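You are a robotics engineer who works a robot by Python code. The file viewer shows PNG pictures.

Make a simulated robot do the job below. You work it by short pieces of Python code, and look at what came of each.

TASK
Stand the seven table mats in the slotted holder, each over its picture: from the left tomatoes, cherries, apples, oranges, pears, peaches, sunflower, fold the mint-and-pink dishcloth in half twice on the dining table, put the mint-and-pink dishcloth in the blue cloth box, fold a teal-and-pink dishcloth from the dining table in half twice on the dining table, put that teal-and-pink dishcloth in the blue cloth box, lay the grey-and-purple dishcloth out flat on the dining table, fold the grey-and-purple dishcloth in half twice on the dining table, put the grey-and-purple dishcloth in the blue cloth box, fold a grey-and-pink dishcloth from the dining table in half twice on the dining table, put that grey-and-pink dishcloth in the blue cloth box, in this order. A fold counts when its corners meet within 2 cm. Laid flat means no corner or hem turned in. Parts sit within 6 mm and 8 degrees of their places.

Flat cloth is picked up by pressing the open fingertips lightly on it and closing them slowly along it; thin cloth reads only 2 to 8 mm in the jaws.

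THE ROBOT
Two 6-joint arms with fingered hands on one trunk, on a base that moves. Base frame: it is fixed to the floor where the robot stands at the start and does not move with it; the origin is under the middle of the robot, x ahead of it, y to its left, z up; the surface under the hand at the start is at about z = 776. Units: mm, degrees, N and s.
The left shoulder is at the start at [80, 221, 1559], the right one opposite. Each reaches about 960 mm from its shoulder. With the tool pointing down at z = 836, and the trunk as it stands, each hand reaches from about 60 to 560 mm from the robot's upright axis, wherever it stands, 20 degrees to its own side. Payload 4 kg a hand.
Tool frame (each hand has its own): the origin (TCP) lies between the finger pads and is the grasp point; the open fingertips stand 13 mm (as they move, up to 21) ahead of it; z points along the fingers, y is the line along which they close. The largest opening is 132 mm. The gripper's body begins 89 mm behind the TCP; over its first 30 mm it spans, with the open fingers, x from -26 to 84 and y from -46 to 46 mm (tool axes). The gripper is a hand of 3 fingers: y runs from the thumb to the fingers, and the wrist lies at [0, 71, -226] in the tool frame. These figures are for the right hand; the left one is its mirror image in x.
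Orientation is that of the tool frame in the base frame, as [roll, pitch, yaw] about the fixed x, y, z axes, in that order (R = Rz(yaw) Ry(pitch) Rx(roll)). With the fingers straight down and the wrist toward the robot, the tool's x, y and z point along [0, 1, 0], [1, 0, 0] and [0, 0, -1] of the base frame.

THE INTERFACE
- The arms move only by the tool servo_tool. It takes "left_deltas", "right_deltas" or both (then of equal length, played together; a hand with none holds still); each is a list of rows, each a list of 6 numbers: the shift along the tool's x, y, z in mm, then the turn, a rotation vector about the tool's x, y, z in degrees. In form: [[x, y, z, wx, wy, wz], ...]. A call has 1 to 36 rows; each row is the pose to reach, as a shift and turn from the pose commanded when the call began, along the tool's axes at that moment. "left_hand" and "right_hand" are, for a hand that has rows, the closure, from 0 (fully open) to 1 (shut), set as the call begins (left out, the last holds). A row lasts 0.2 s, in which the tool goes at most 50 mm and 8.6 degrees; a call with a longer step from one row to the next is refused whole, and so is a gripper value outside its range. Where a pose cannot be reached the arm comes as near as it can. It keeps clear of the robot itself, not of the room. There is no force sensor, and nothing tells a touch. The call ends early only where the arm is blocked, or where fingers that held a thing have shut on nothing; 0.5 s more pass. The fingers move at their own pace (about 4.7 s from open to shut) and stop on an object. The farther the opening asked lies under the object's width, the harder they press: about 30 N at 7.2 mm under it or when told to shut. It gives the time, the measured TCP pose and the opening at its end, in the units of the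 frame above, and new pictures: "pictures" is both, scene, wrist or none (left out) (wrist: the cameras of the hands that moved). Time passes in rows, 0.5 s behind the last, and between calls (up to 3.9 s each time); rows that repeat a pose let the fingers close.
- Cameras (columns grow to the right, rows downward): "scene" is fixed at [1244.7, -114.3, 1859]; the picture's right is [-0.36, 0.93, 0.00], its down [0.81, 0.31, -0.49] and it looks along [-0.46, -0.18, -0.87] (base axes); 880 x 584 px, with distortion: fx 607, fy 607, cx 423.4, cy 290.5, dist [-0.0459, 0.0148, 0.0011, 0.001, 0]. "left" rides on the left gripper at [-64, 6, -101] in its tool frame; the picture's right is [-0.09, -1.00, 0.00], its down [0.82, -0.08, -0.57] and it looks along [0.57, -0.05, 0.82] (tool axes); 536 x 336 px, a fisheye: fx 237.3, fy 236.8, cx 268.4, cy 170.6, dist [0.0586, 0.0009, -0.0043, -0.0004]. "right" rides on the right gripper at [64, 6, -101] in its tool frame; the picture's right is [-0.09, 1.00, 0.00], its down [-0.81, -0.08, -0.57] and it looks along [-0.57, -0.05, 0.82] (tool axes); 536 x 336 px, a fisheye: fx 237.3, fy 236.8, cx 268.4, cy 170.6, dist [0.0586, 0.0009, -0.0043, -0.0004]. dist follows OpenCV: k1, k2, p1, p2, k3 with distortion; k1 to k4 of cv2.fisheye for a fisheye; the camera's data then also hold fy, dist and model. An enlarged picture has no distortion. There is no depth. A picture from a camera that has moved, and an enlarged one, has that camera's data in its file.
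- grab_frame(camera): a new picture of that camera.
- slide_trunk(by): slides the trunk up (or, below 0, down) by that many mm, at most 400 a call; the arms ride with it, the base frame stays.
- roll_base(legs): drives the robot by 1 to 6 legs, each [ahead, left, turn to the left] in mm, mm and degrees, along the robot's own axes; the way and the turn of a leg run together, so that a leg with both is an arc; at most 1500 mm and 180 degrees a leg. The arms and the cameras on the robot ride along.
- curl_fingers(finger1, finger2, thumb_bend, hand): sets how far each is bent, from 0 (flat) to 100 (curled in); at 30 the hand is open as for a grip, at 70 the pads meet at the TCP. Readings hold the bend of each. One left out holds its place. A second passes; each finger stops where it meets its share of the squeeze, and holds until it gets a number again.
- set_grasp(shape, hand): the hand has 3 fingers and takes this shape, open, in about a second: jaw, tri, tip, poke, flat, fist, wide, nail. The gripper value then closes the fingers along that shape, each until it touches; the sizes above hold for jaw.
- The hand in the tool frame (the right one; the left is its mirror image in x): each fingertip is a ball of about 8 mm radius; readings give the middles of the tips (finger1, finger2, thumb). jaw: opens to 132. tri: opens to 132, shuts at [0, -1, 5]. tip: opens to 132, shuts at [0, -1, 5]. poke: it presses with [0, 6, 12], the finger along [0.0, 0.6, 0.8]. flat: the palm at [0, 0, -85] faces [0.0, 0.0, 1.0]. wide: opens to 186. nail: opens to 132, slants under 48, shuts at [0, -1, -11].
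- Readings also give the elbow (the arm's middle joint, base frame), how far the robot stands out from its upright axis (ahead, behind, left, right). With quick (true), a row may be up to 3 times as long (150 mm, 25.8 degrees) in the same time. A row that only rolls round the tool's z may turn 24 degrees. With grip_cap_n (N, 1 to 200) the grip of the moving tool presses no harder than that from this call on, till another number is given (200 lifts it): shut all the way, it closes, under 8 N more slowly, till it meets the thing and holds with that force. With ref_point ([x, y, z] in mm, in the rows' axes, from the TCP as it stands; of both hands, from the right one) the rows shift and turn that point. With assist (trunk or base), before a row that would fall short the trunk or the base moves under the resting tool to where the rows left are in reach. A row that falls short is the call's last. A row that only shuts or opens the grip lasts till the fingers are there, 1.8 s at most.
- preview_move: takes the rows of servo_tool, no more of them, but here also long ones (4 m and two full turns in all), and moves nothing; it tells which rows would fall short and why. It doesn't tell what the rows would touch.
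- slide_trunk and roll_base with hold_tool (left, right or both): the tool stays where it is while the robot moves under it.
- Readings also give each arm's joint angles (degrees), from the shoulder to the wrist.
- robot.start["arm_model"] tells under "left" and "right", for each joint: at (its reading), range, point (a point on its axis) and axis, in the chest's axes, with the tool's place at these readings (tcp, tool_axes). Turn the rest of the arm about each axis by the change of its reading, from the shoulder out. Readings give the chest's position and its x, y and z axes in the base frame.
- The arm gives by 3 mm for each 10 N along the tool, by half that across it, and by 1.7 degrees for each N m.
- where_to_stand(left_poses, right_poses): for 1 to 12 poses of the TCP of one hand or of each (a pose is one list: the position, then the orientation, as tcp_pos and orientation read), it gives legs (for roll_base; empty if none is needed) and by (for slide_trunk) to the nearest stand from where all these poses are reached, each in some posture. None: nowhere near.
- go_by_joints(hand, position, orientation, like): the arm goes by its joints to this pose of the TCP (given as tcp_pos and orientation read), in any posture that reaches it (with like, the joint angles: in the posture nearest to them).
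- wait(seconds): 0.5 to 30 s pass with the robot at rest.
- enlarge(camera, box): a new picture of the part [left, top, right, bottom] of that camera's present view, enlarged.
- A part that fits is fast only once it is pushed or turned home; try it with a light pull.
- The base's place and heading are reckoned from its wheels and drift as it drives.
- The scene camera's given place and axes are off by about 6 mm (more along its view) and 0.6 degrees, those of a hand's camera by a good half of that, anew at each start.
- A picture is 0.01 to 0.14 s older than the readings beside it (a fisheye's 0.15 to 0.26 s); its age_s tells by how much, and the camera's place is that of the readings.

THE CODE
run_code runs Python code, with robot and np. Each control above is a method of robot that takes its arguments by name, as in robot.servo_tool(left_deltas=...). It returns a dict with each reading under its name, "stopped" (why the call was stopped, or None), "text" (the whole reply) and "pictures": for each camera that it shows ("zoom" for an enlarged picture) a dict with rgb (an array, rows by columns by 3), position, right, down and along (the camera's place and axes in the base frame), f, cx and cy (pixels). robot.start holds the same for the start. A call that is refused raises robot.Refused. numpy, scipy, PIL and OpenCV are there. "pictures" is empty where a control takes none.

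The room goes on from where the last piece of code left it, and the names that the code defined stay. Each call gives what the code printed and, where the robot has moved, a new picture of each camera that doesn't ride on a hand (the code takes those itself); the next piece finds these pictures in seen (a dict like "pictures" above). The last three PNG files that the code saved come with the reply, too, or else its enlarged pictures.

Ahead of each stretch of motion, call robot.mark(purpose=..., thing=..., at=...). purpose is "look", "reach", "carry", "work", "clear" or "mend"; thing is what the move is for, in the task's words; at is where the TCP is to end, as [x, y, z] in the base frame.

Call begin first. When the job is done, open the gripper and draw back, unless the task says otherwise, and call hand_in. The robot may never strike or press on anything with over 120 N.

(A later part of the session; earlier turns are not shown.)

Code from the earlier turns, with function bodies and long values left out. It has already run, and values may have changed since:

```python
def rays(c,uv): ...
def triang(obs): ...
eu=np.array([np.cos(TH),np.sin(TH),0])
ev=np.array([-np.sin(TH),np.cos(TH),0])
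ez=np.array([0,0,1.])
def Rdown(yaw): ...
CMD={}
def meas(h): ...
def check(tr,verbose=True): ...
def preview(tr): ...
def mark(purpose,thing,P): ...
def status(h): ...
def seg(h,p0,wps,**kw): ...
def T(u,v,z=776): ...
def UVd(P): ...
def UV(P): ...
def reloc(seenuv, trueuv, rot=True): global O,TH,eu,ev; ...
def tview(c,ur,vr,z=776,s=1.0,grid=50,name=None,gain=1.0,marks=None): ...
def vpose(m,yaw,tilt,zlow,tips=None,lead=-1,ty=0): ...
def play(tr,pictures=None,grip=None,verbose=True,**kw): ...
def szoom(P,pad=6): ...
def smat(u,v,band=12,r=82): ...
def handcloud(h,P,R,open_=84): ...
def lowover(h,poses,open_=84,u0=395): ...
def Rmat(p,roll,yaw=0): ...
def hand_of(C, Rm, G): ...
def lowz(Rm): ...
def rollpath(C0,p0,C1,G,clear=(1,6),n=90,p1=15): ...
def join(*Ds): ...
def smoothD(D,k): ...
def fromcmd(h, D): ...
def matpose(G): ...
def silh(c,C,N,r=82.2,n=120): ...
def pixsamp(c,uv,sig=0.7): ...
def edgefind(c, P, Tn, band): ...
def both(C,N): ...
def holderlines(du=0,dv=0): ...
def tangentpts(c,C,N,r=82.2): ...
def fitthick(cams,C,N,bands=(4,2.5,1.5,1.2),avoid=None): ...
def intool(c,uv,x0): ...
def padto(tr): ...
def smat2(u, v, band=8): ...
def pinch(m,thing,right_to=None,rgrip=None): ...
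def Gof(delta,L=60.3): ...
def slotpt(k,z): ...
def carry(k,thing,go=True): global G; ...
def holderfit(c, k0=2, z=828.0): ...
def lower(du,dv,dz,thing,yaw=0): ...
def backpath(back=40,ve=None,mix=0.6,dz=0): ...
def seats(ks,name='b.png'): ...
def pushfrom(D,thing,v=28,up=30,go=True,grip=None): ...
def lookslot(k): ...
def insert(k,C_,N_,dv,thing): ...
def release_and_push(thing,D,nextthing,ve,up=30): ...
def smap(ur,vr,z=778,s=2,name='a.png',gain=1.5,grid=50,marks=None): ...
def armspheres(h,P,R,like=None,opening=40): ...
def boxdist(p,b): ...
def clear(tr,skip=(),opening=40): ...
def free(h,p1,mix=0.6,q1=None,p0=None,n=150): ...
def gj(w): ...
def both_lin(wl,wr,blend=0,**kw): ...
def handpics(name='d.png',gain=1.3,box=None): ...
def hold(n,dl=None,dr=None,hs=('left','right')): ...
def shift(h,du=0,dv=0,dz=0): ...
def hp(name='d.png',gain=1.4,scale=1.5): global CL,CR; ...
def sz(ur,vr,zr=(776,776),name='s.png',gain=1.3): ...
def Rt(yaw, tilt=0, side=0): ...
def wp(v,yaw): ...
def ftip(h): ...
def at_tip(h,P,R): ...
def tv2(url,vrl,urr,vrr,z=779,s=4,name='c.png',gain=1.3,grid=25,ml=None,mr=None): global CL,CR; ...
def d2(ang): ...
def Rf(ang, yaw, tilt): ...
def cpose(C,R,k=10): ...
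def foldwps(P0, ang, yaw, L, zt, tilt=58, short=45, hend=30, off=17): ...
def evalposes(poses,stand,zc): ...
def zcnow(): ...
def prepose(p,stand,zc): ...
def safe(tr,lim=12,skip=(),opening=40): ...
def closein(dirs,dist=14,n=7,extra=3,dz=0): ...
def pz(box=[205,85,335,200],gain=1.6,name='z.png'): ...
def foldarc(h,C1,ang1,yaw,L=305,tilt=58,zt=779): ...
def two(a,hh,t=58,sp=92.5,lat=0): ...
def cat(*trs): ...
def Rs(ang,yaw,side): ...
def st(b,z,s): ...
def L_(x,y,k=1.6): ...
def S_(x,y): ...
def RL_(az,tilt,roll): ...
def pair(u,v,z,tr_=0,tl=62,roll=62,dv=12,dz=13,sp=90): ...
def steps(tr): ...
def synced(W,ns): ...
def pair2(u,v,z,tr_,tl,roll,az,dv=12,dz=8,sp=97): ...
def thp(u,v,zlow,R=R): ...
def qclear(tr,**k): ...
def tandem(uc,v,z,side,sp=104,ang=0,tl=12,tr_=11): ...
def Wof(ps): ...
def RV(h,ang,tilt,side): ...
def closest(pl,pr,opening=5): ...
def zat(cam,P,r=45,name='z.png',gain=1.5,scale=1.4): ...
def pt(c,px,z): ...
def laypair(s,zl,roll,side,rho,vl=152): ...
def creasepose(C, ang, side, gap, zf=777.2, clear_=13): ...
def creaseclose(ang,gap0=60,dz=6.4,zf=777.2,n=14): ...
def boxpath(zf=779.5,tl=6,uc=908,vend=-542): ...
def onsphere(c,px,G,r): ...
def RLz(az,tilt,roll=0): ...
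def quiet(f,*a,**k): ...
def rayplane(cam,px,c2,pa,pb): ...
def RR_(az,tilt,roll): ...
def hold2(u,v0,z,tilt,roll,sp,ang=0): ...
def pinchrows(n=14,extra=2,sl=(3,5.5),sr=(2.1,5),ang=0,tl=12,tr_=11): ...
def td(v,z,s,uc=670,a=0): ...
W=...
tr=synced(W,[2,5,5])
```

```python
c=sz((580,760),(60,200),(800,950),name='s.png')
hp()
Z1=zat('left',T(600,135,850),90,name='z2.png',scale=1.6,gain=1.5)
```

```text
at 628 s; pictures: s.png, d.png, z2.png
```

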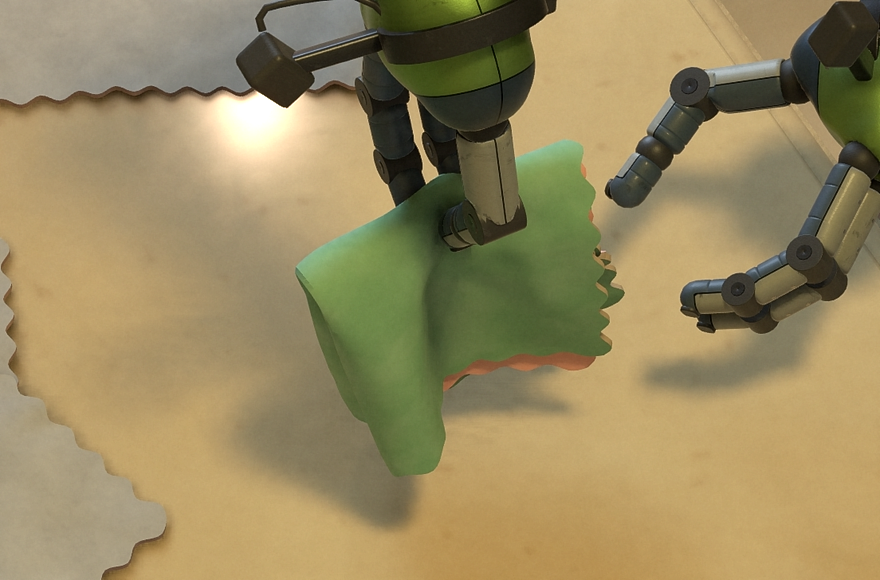

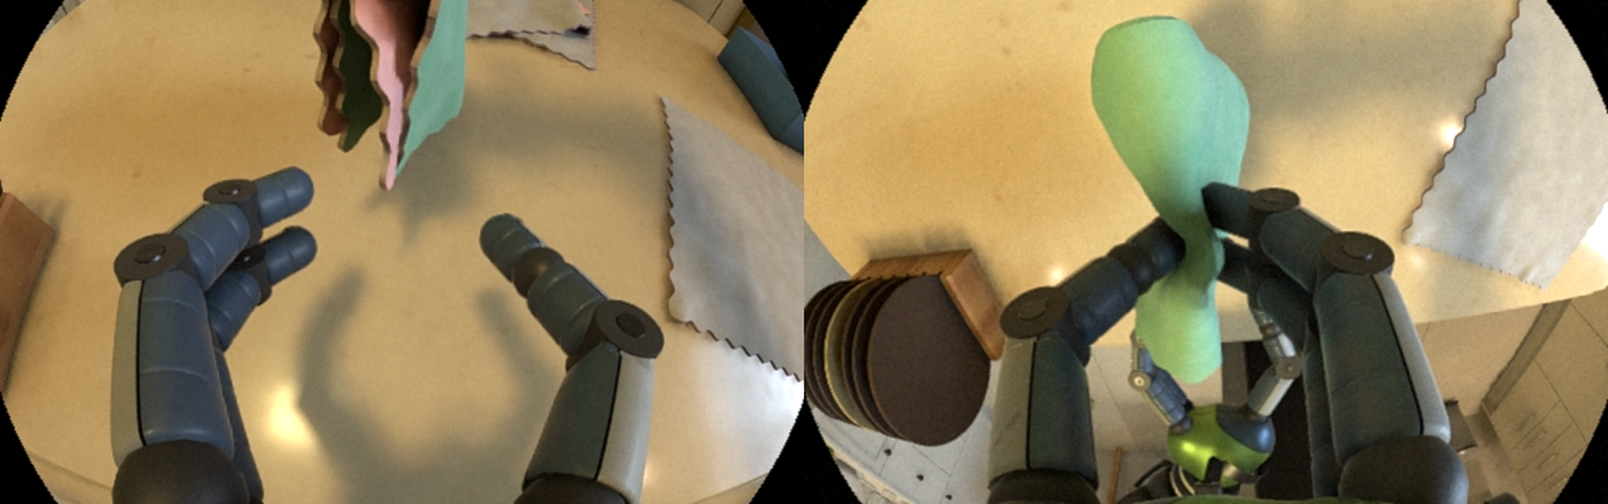

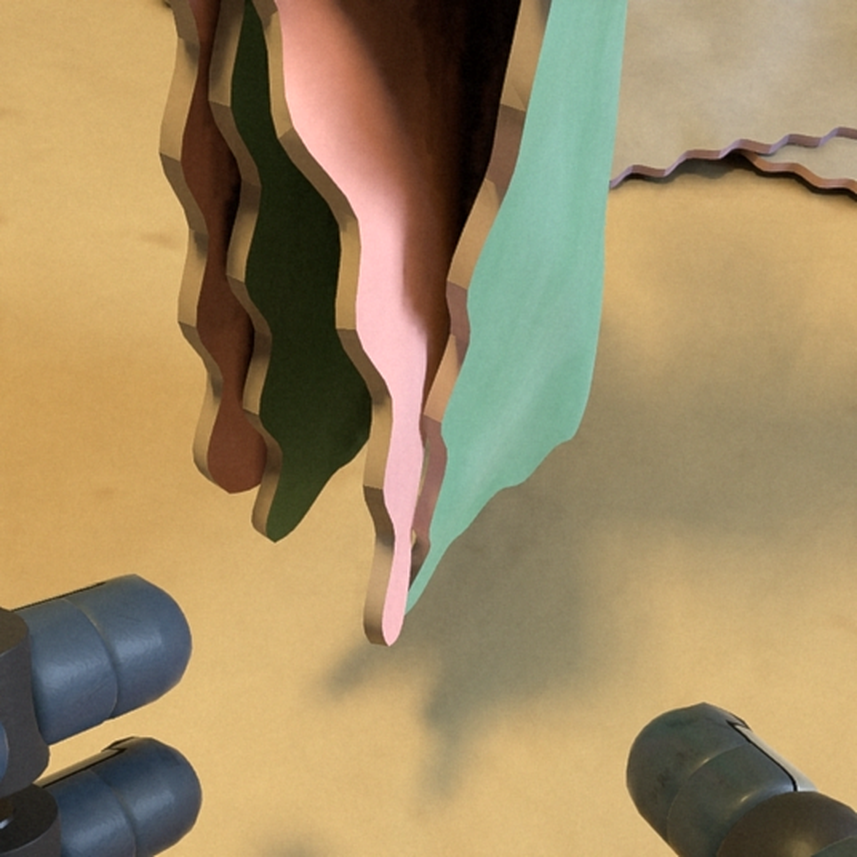

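```python
c3=sz((580,640),(110,180),(810,870),name='s.png',gain=1.5)
for n_,a,b in (('L1',(608,350),(215,485)),('L2',(590,366),(264,536)),('L3',(622,297),(378,640))):
    P,res=triang([(c,a),(Z1,np.array(b)/1.6)]); print(n_,UV(P),np.round(res,1))
d=rays(Z1,np.array((408,612))/1.6)[0]; p=np.array(Z1['position']); print([UV(p+d*((u-UV(p)[0])/(d@eu))).round().tolist() for u in (595,600,605)])
```

```text
L1 [603.2 170.4 843.4] [1.4 1.4]
L2 [608.8 164.8 826.8] [1.7 1.7]
L3 [580.3 142.5 836.6] [1.7 1.7]
[[595.0, 136.0, 828.0], [600.0, 136.0, 822.0], [605.0, 136.0, 815.0]]
at 628 s; pictures: s.png
```

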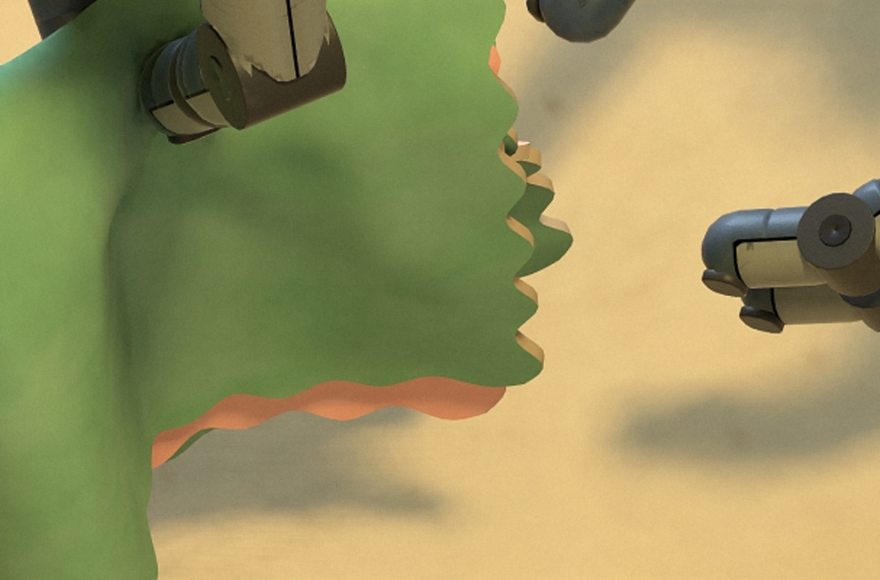

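```python
RLg=RL_(0,62,0)
W={'left':[(T(562,138,852),RLg),(T(609,138,852),RLg)]}
tr=synced(W,[7,5]); print(safe(tr,opening={'left':20,'right':10}))
mark('mend','teal-and-pink dishcloth',W['left'][-1][0])
play(tr,grip={'left':gj(17)})
```

```text
clear: {}
True
left at [608.8 138.8 852.6] err [-0.2  0.8  0.6] ang [-0.1 -0.2 -0. ] w 17.0 t 632.5
at 632 s; pictures: scene
```

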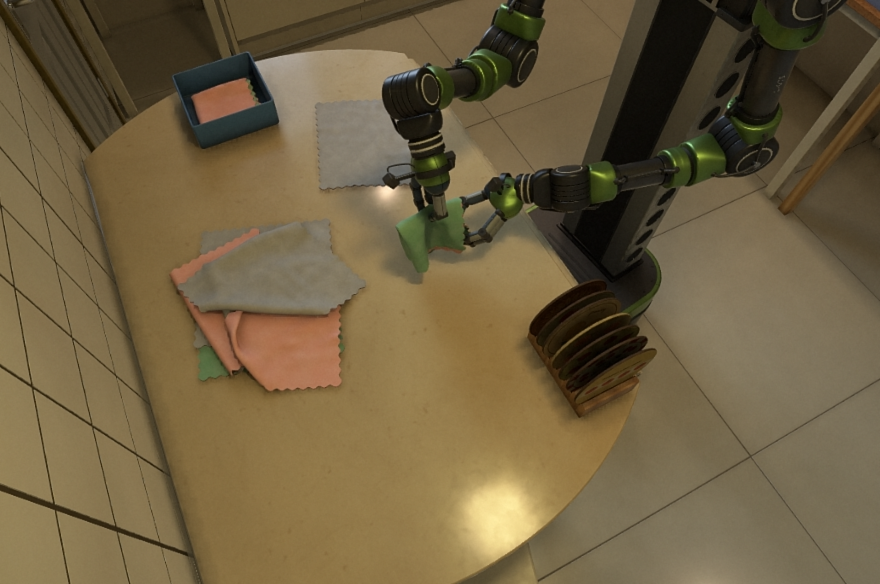

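```python
c3=sz((570,660),(100,190),(810,880),name='s.png',gain=1.5)
Z1=zat('left',meas('left')[0],95,name='z2.png',scale=1.6,gain=1.5)
```

```text
at 632 s; pictures: s.png, z2.png
```

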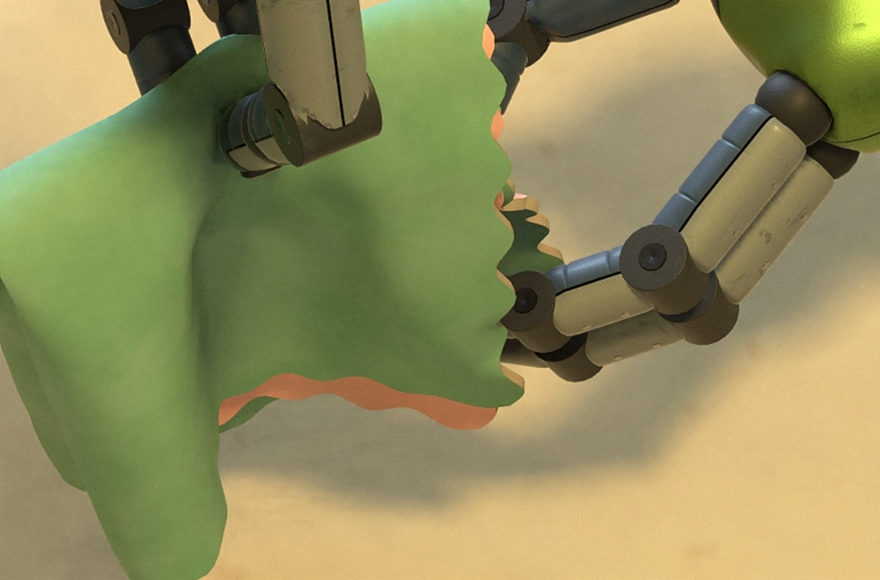

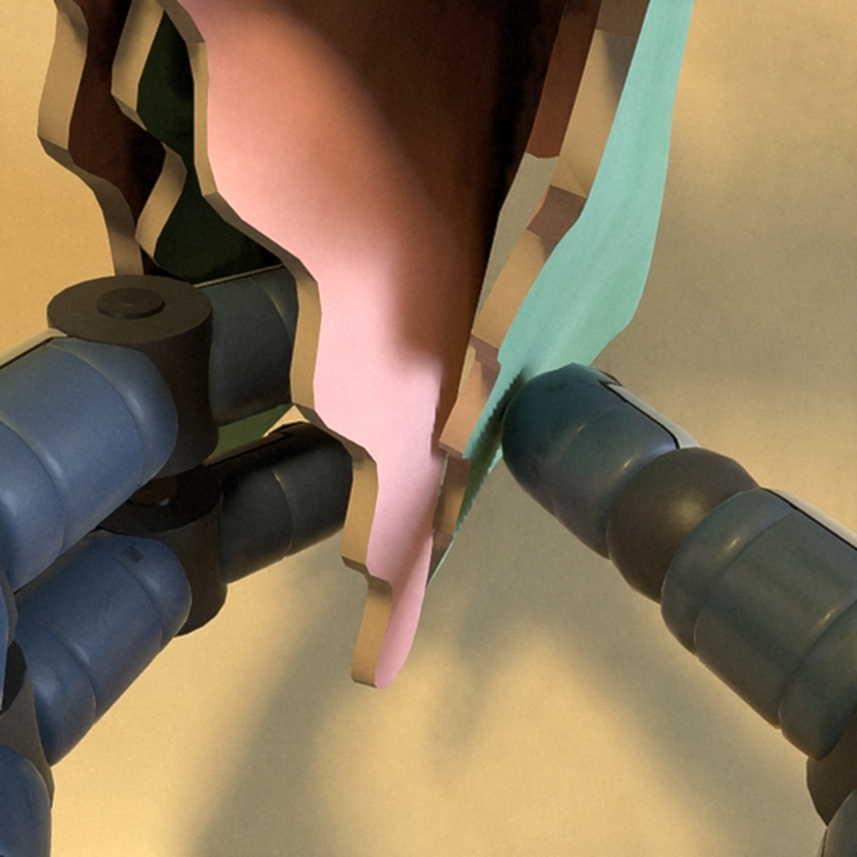

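```python
import inspect
status('left'); status('right')
hp()
```

```text
left tips [[-12.0, 17.2, 6.2], [12.7, 17.0, 5.3], [0.3, -17.2, 3.9]] low z [852.3 830.9 841.5] bend [65.0, 65.0, 65.0]
right tips [[11.5, 4.0, 5.5], [-11.8, 4.0, 5.9], [0.6, -12.8, 4.1]] low z [928.9 928.4 929.3] bend [71.0, 71.0, 67.0]
at 632 s; pictures: d.png
```

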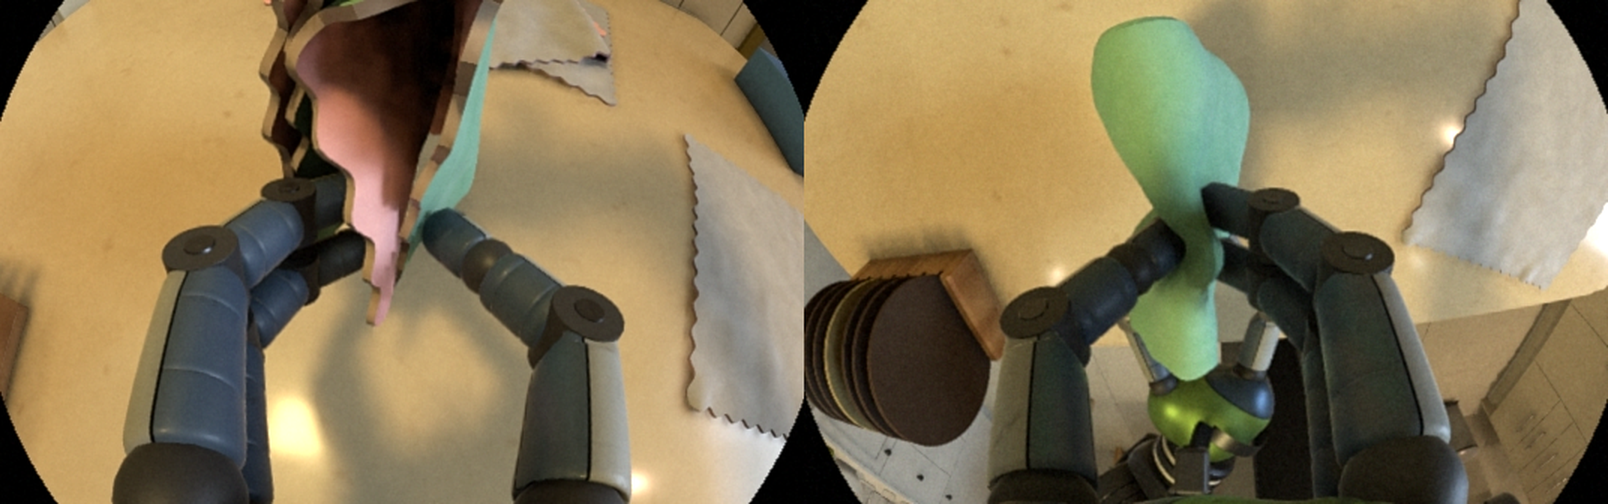

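```python
sz((540,780),(0,260),(776,950))
pz([170,20,370,240])
print(UV(CMD['left'][0]),UV(CMD['right'][0]))
import sys
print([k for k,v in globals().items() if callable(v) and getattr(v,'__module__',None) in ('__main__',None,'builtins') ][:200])
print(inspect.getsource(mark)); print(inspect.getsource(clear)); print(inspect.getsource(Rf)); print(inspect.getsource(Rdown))
```

```text
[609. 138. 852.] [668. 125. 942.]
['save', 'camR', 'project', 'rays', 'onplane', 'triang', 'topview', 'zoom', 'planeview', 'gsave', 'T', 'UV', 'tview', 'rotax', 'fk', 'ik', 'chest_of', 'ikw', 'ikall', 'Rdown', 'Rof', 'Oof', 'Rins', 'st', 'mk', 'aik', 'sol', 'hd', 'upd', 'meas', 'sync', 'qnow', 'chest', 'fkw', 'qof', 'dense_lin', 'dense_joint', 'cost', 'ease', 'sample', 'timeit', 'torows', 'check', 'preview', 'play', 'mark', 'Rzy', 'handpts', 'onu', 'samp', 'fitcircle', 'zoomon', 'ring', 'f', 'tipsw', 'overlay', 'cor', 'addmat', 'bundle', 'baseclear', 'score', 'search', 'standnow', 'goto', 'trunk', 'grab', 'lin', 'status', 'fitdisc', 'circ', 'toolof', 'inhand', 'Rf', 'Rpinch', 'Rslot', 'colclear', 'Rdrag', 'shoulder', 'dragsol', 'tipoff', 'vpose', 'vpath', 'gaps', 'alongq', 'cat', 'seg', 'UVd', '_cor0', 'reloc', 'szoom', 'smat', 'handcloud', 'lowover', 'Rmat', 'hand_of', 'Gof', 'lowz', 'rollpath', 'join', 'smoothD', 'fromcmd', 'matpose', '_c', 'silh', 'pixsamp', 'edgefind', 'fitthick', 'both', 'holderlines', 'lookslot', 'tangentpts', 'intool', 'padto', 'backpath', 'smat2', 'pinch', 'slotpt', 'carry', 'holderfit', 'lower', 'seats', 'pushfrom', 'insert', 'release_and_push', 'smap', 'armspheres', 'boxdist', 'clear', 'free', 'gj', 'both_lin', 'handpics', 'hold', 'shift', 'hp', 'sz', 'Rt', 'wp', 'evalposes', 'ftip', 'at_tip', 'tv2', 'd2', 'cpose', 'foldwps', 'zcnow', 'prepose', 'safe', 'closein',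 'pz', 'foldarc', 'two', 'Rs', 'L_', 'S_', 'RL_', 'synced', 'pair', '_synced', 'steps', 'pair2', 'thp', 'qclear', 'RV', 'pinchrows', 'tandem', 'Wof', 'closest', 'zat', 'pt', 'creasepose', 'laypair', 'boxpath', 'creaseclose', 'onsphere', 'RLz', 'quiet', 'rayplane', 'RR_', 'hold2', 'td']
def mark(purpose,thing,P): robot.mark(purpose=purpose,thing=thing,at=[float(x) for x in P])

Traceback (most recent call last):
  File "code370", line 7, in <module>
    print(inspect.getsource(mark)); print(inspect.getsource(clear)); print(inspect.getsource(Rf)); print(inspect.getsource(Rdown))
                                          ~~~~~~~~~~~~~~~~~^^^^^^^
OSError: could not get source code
at 632 s; pictures: s.png, z.png
```

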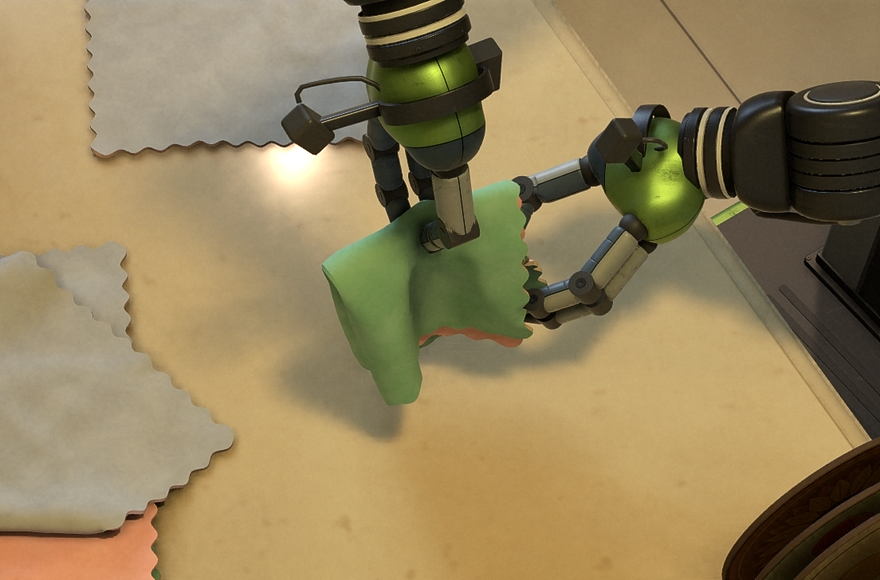

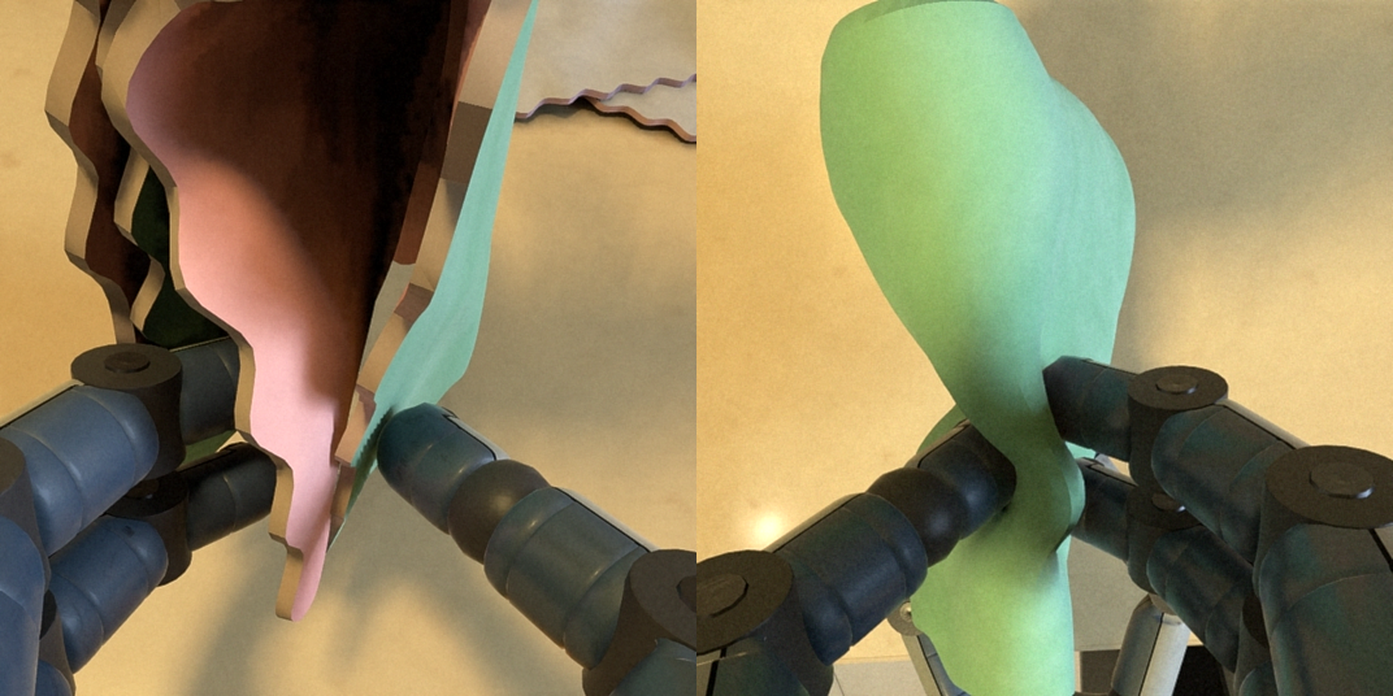

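```python
mark('mend','teal-and-pink dishcloth',CMD['left'][0])
play({'left':[CMD['left']]*5},grip={'left':1},grip_cap_n=10)
status('left'); status('right')
```

```text
left at [608.8 138.7 852.5] err [-0.2  0.7  0.5] ang [-0.1 -0.2 -0. ] w 0.0 t 634.6
left tips [[-12.3, 6.7, 7.0], [12.6, 5.7, 5.8], [0.9, -8.8, 5.9]] low z [852.1 830.6 840. ] bend [70.0, 70.0, 70.0]
right tips [[11.5, 4.0, 5.5], [-11.8, 4.0, 5.9], [0.6, -12.8, 4.1]] low z [928.9 928.4 929.3] bend [71.0, 71.0, 67.0]
at 635 s; pictures: scene
```

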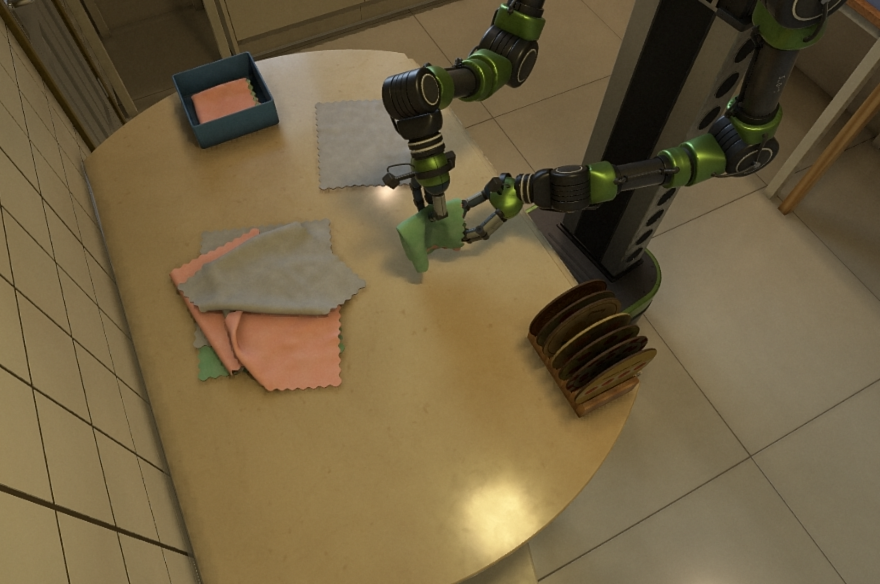

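```python
hp()
sz((560,760),(40,220),(800,950))
pz([170,20,370,240])
```

```text
at 635 s; pictures: d.png, s.png, z.png
```

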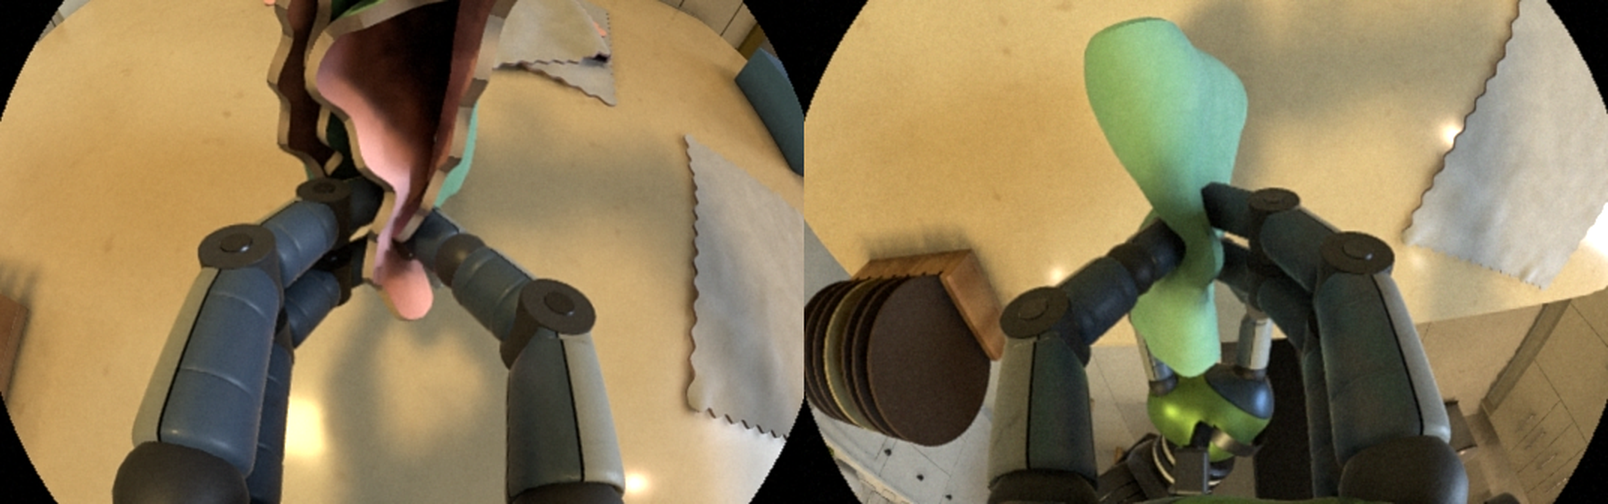

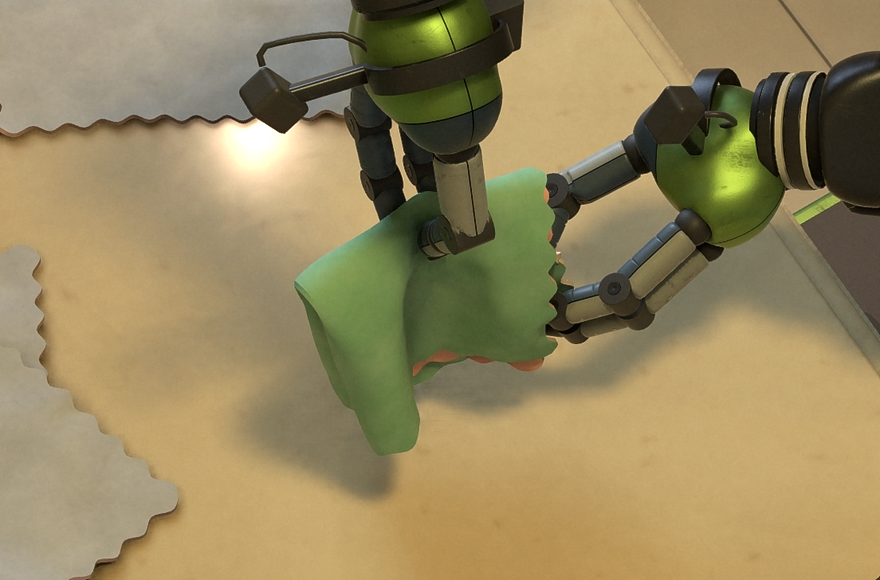

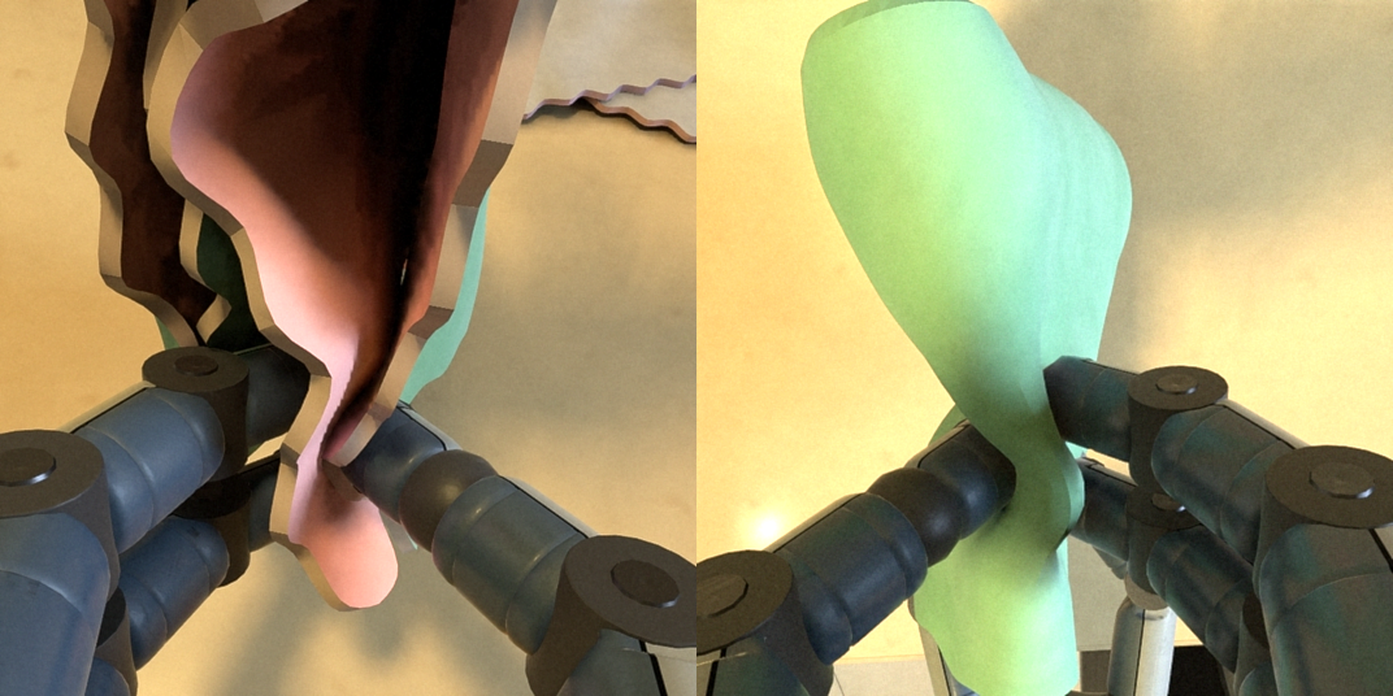

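```python
def laypair(s,zl,roll,side,rho,vl=138,ul=609,du=55,yo=-4.5):
    L=T(ul,vl,zl); g=L+4*eu-2*ez; ph=np.radians(s)
    G=g+du*eu-rho*np.sin(ph)*ev+rho*np.cos(ph)*ez
    R=Rs(0,-90,side); return (L,RL_(0,62,roll)),(G-R@np.array([0,yo,5]),R)
ps=[laypair(30,842,18,10,86,vl=142),laypair(55,824,40,20,84,vl=146),laypair(80,812,58,24,82,vl=150),laypair(98,807,64,30,82,vl=152)]
for p in ps: print(UV(p[0][0]),UV(p[1][0]))
tr=synced(Wof(ps),[4,4,3,3])
print(safe(tr,opening=20), steps(tr))
print(closest(tr) if False else '')
for h in tr: print(h,[round(float(lowz(P,R)),1) for P,R in tr[h][-3:]] if False else '')
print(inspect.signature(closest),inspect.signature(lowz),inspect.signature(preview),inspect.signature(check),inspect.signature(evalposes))
preview(tr)
```

```text
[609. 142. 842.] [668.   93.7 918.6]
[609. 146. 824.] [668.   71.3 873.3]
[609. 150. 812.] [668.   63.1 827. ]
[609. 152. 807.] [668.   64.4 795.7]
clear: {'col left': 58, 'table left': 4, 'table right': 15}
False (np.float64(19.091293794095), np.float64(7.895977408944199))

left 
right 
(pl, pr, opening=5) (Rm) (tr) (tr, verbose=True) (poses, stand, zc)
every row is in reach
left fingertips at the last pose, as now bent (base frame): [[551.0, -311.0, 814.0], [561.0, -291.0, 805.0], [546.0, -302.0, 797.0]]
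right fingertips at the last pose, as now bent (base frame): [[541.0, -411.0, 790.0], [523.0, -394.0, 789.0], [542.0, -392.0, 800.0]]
at 635 s; pictures: scene
```

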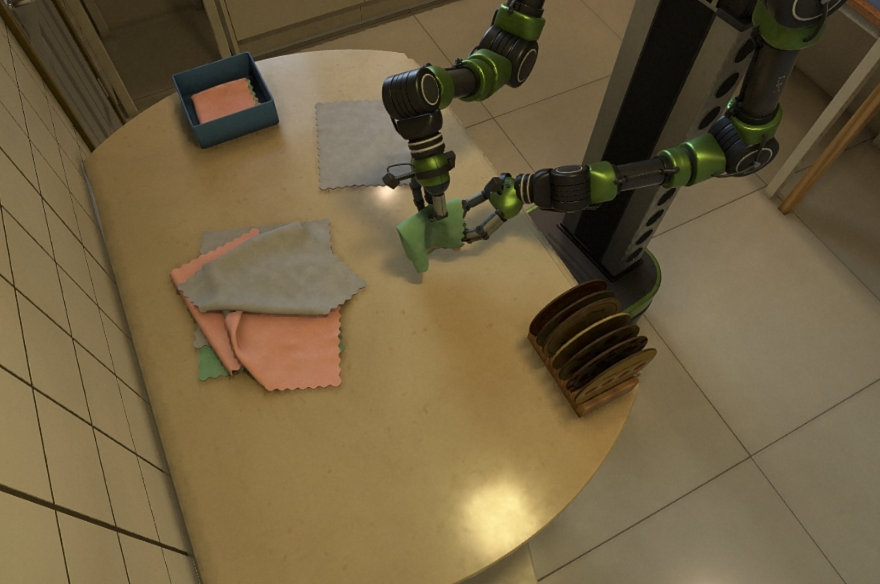

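```python
mark('mend','teal-and-pink dishcloth',ps[-1][1][0])
play(tr)
```

```text
left at [608.9 152.  807.3] err [-0.1 -0.   0.3] ang [-0.2 -0.1  0.2] w 0.0 t 638.2
right at [668.2  64.2 796.2] err [ 0.2 -0.2  0.5] ang [ 0.   0.2 -0.1] w 1.0 t 638.2
at 638 s; pictures: scene
```

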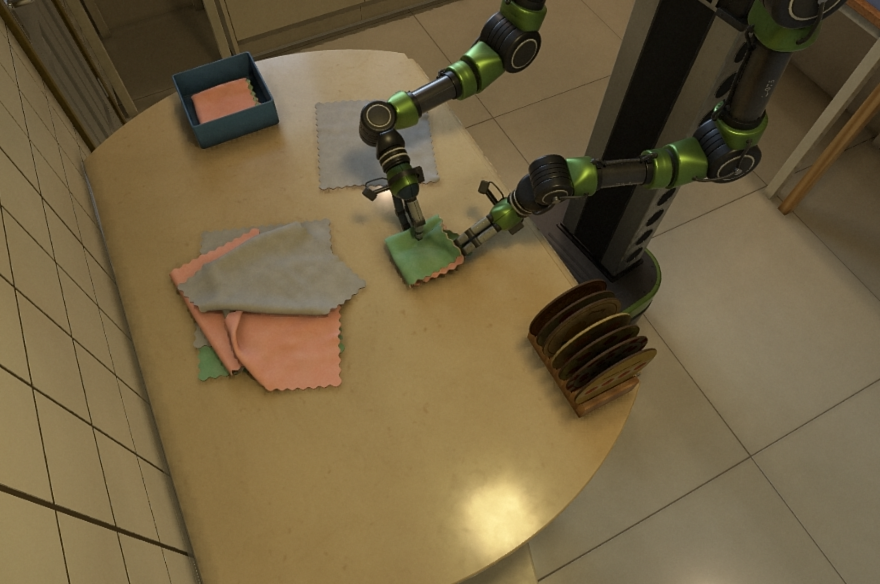

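```python
hp()
sz((560,780),(20,240),(776,830))
pz([170,20,370,240])
```

```text
at 638 s; pictures: d.png, s.png, z.png
```

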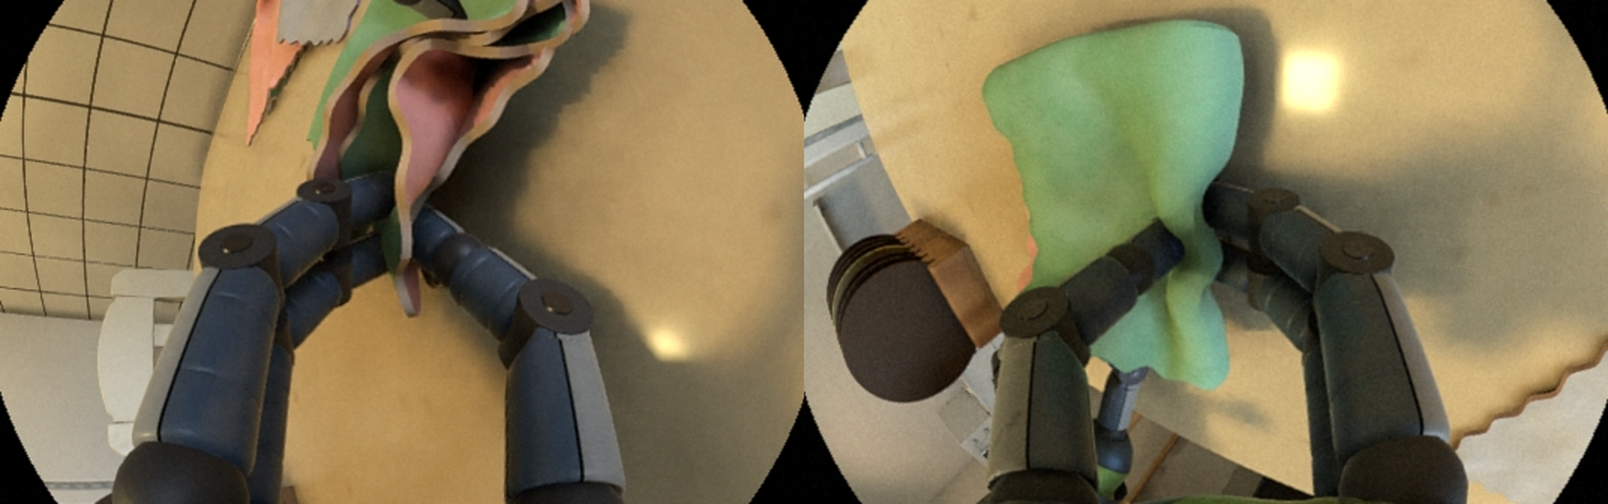

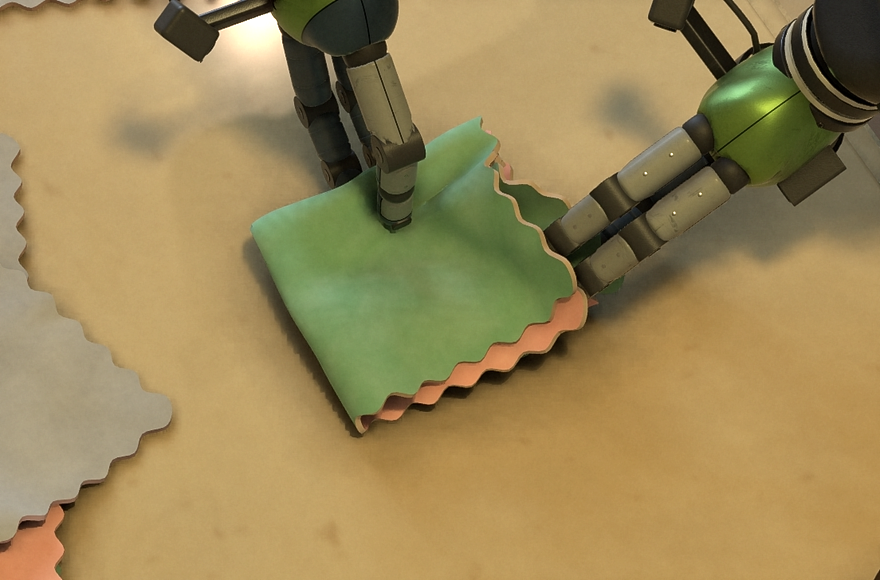

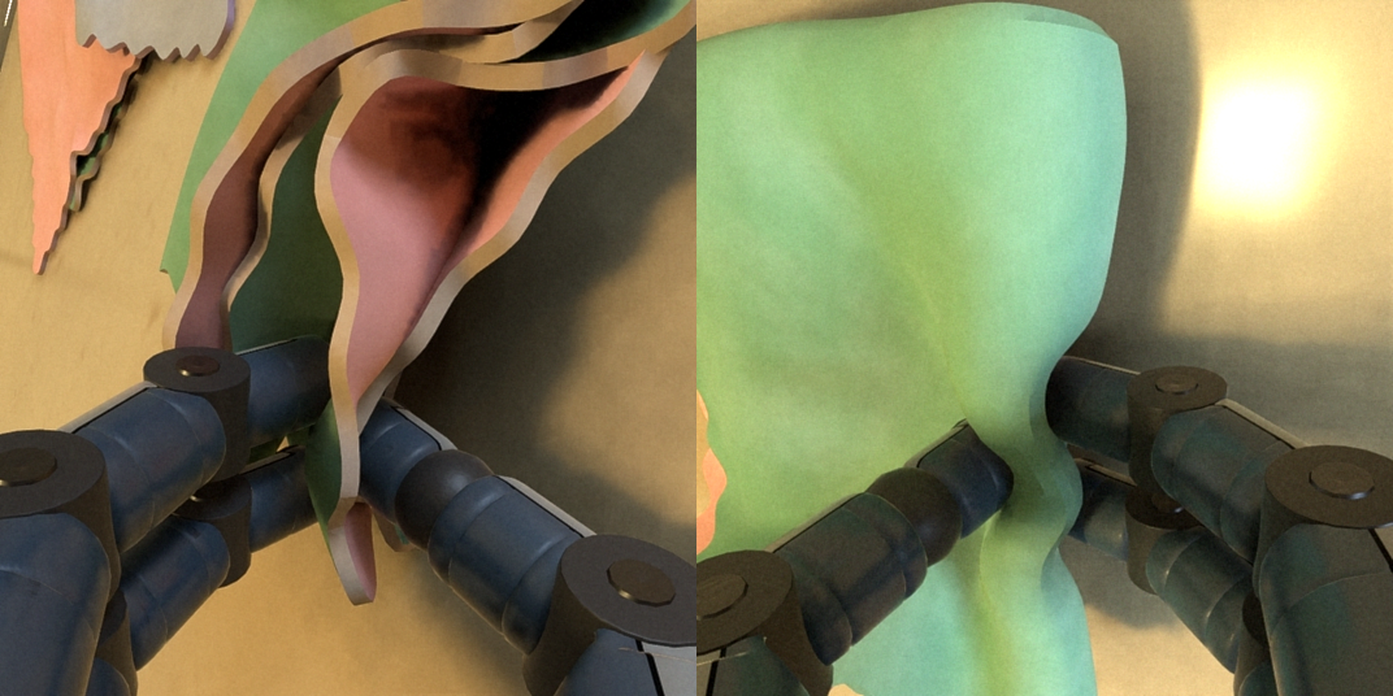

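```python
c=sz((570,760),(40,220),(776,830))
tview(c,(560,770),(30,230),z=790,s=4,grid=20,name='t.png',gain=1.3);
tview(c,(560,770),(30,230),z=822,s=4,grid=20,name='t2.png',gain=1.3);
```

```text
at 638 s; pictures: s.png, t.png, t2.png
```

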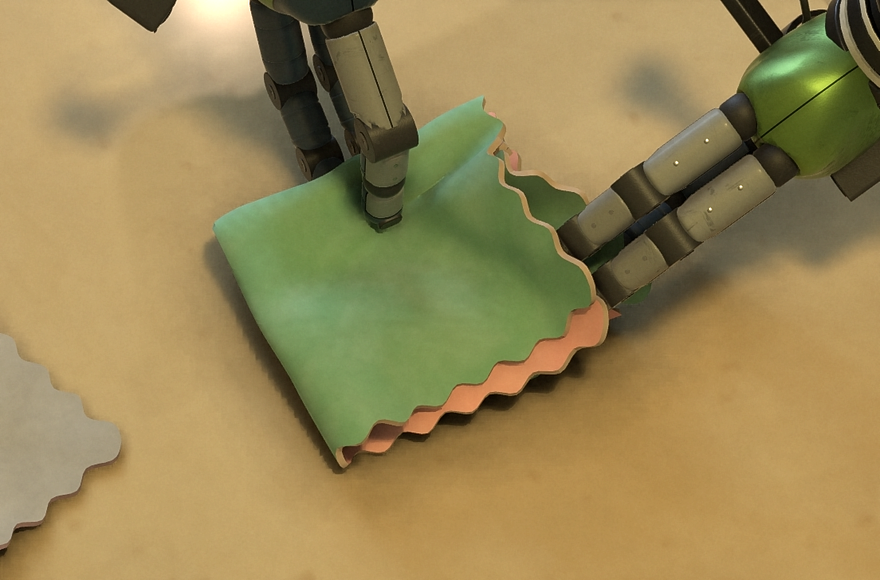

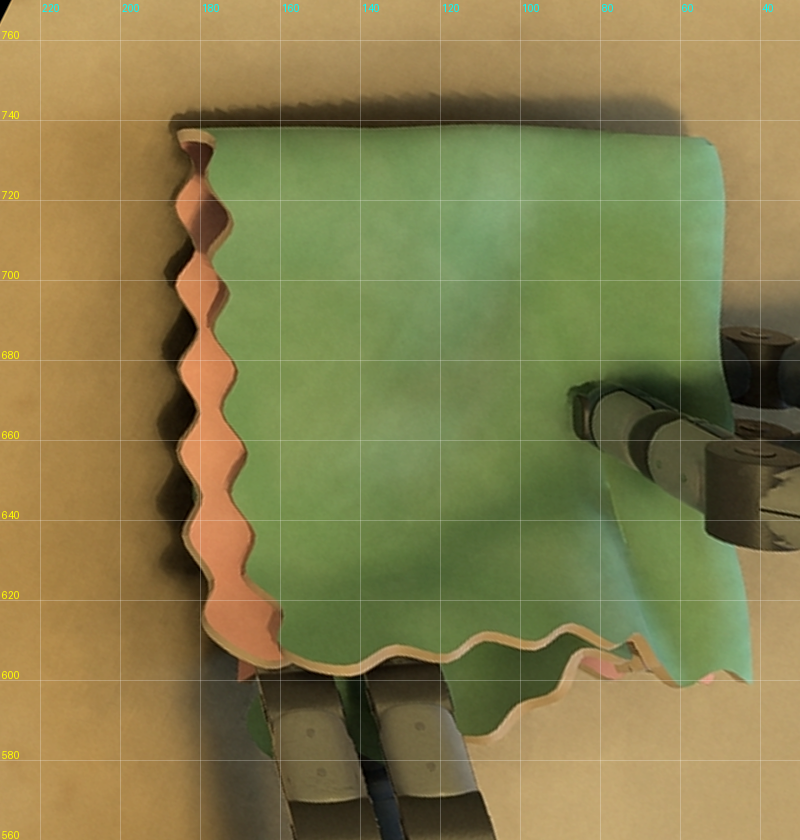

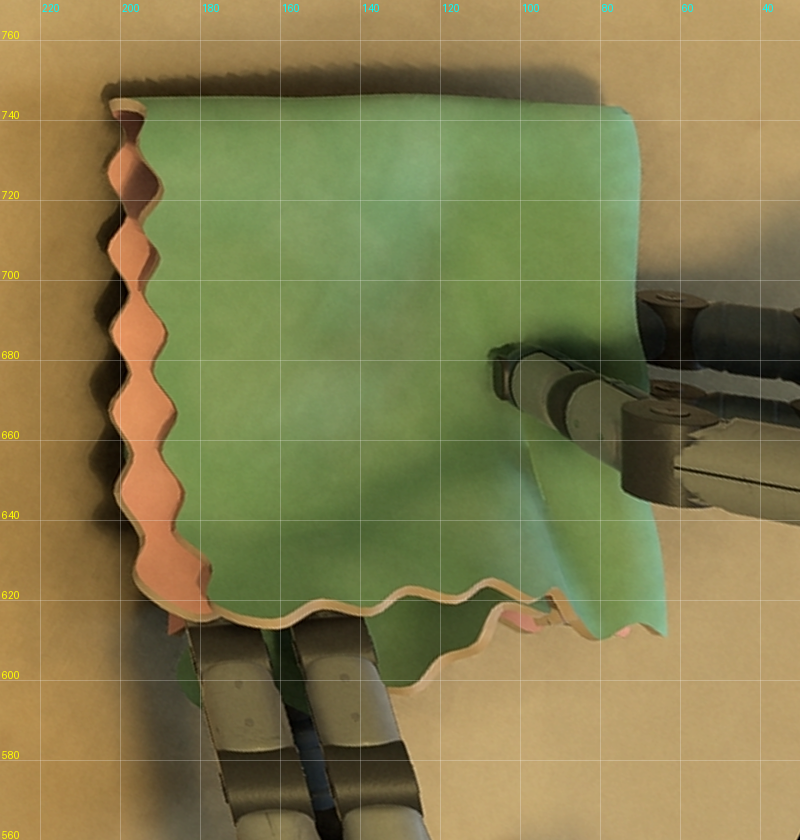

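```python
P=T(621,165,806.5); mark('mend','teal-and-pink dishcloth',P)
play(synced({'left':[(P,RL_(0,62,66))]},[4]))
```

```text
left at [620.5 165.  806.4] err [-0.5 -0.  -0.1] ang [ 0.3 -0.1  0.2] w 0.0 t 639.5
at 639 s; pictures: scene
```

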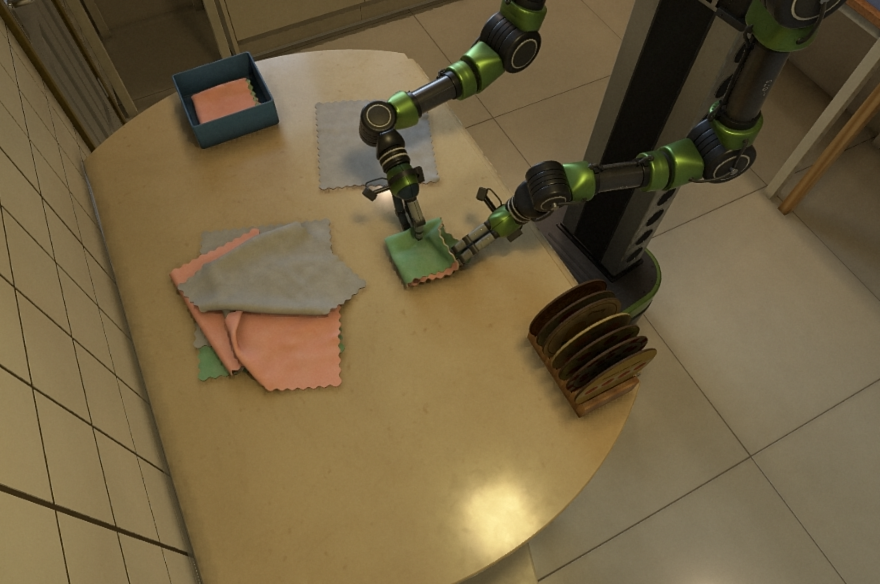

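```python
c=sz((570,760),(40,220),(776,830))
tview(c,(560,770),(30,230),z=810,s=4,grid=20,name='t.png',gain=1.3);
hp()
```

```text
at 639 s; pictures: s.png, t.png, d.png
```

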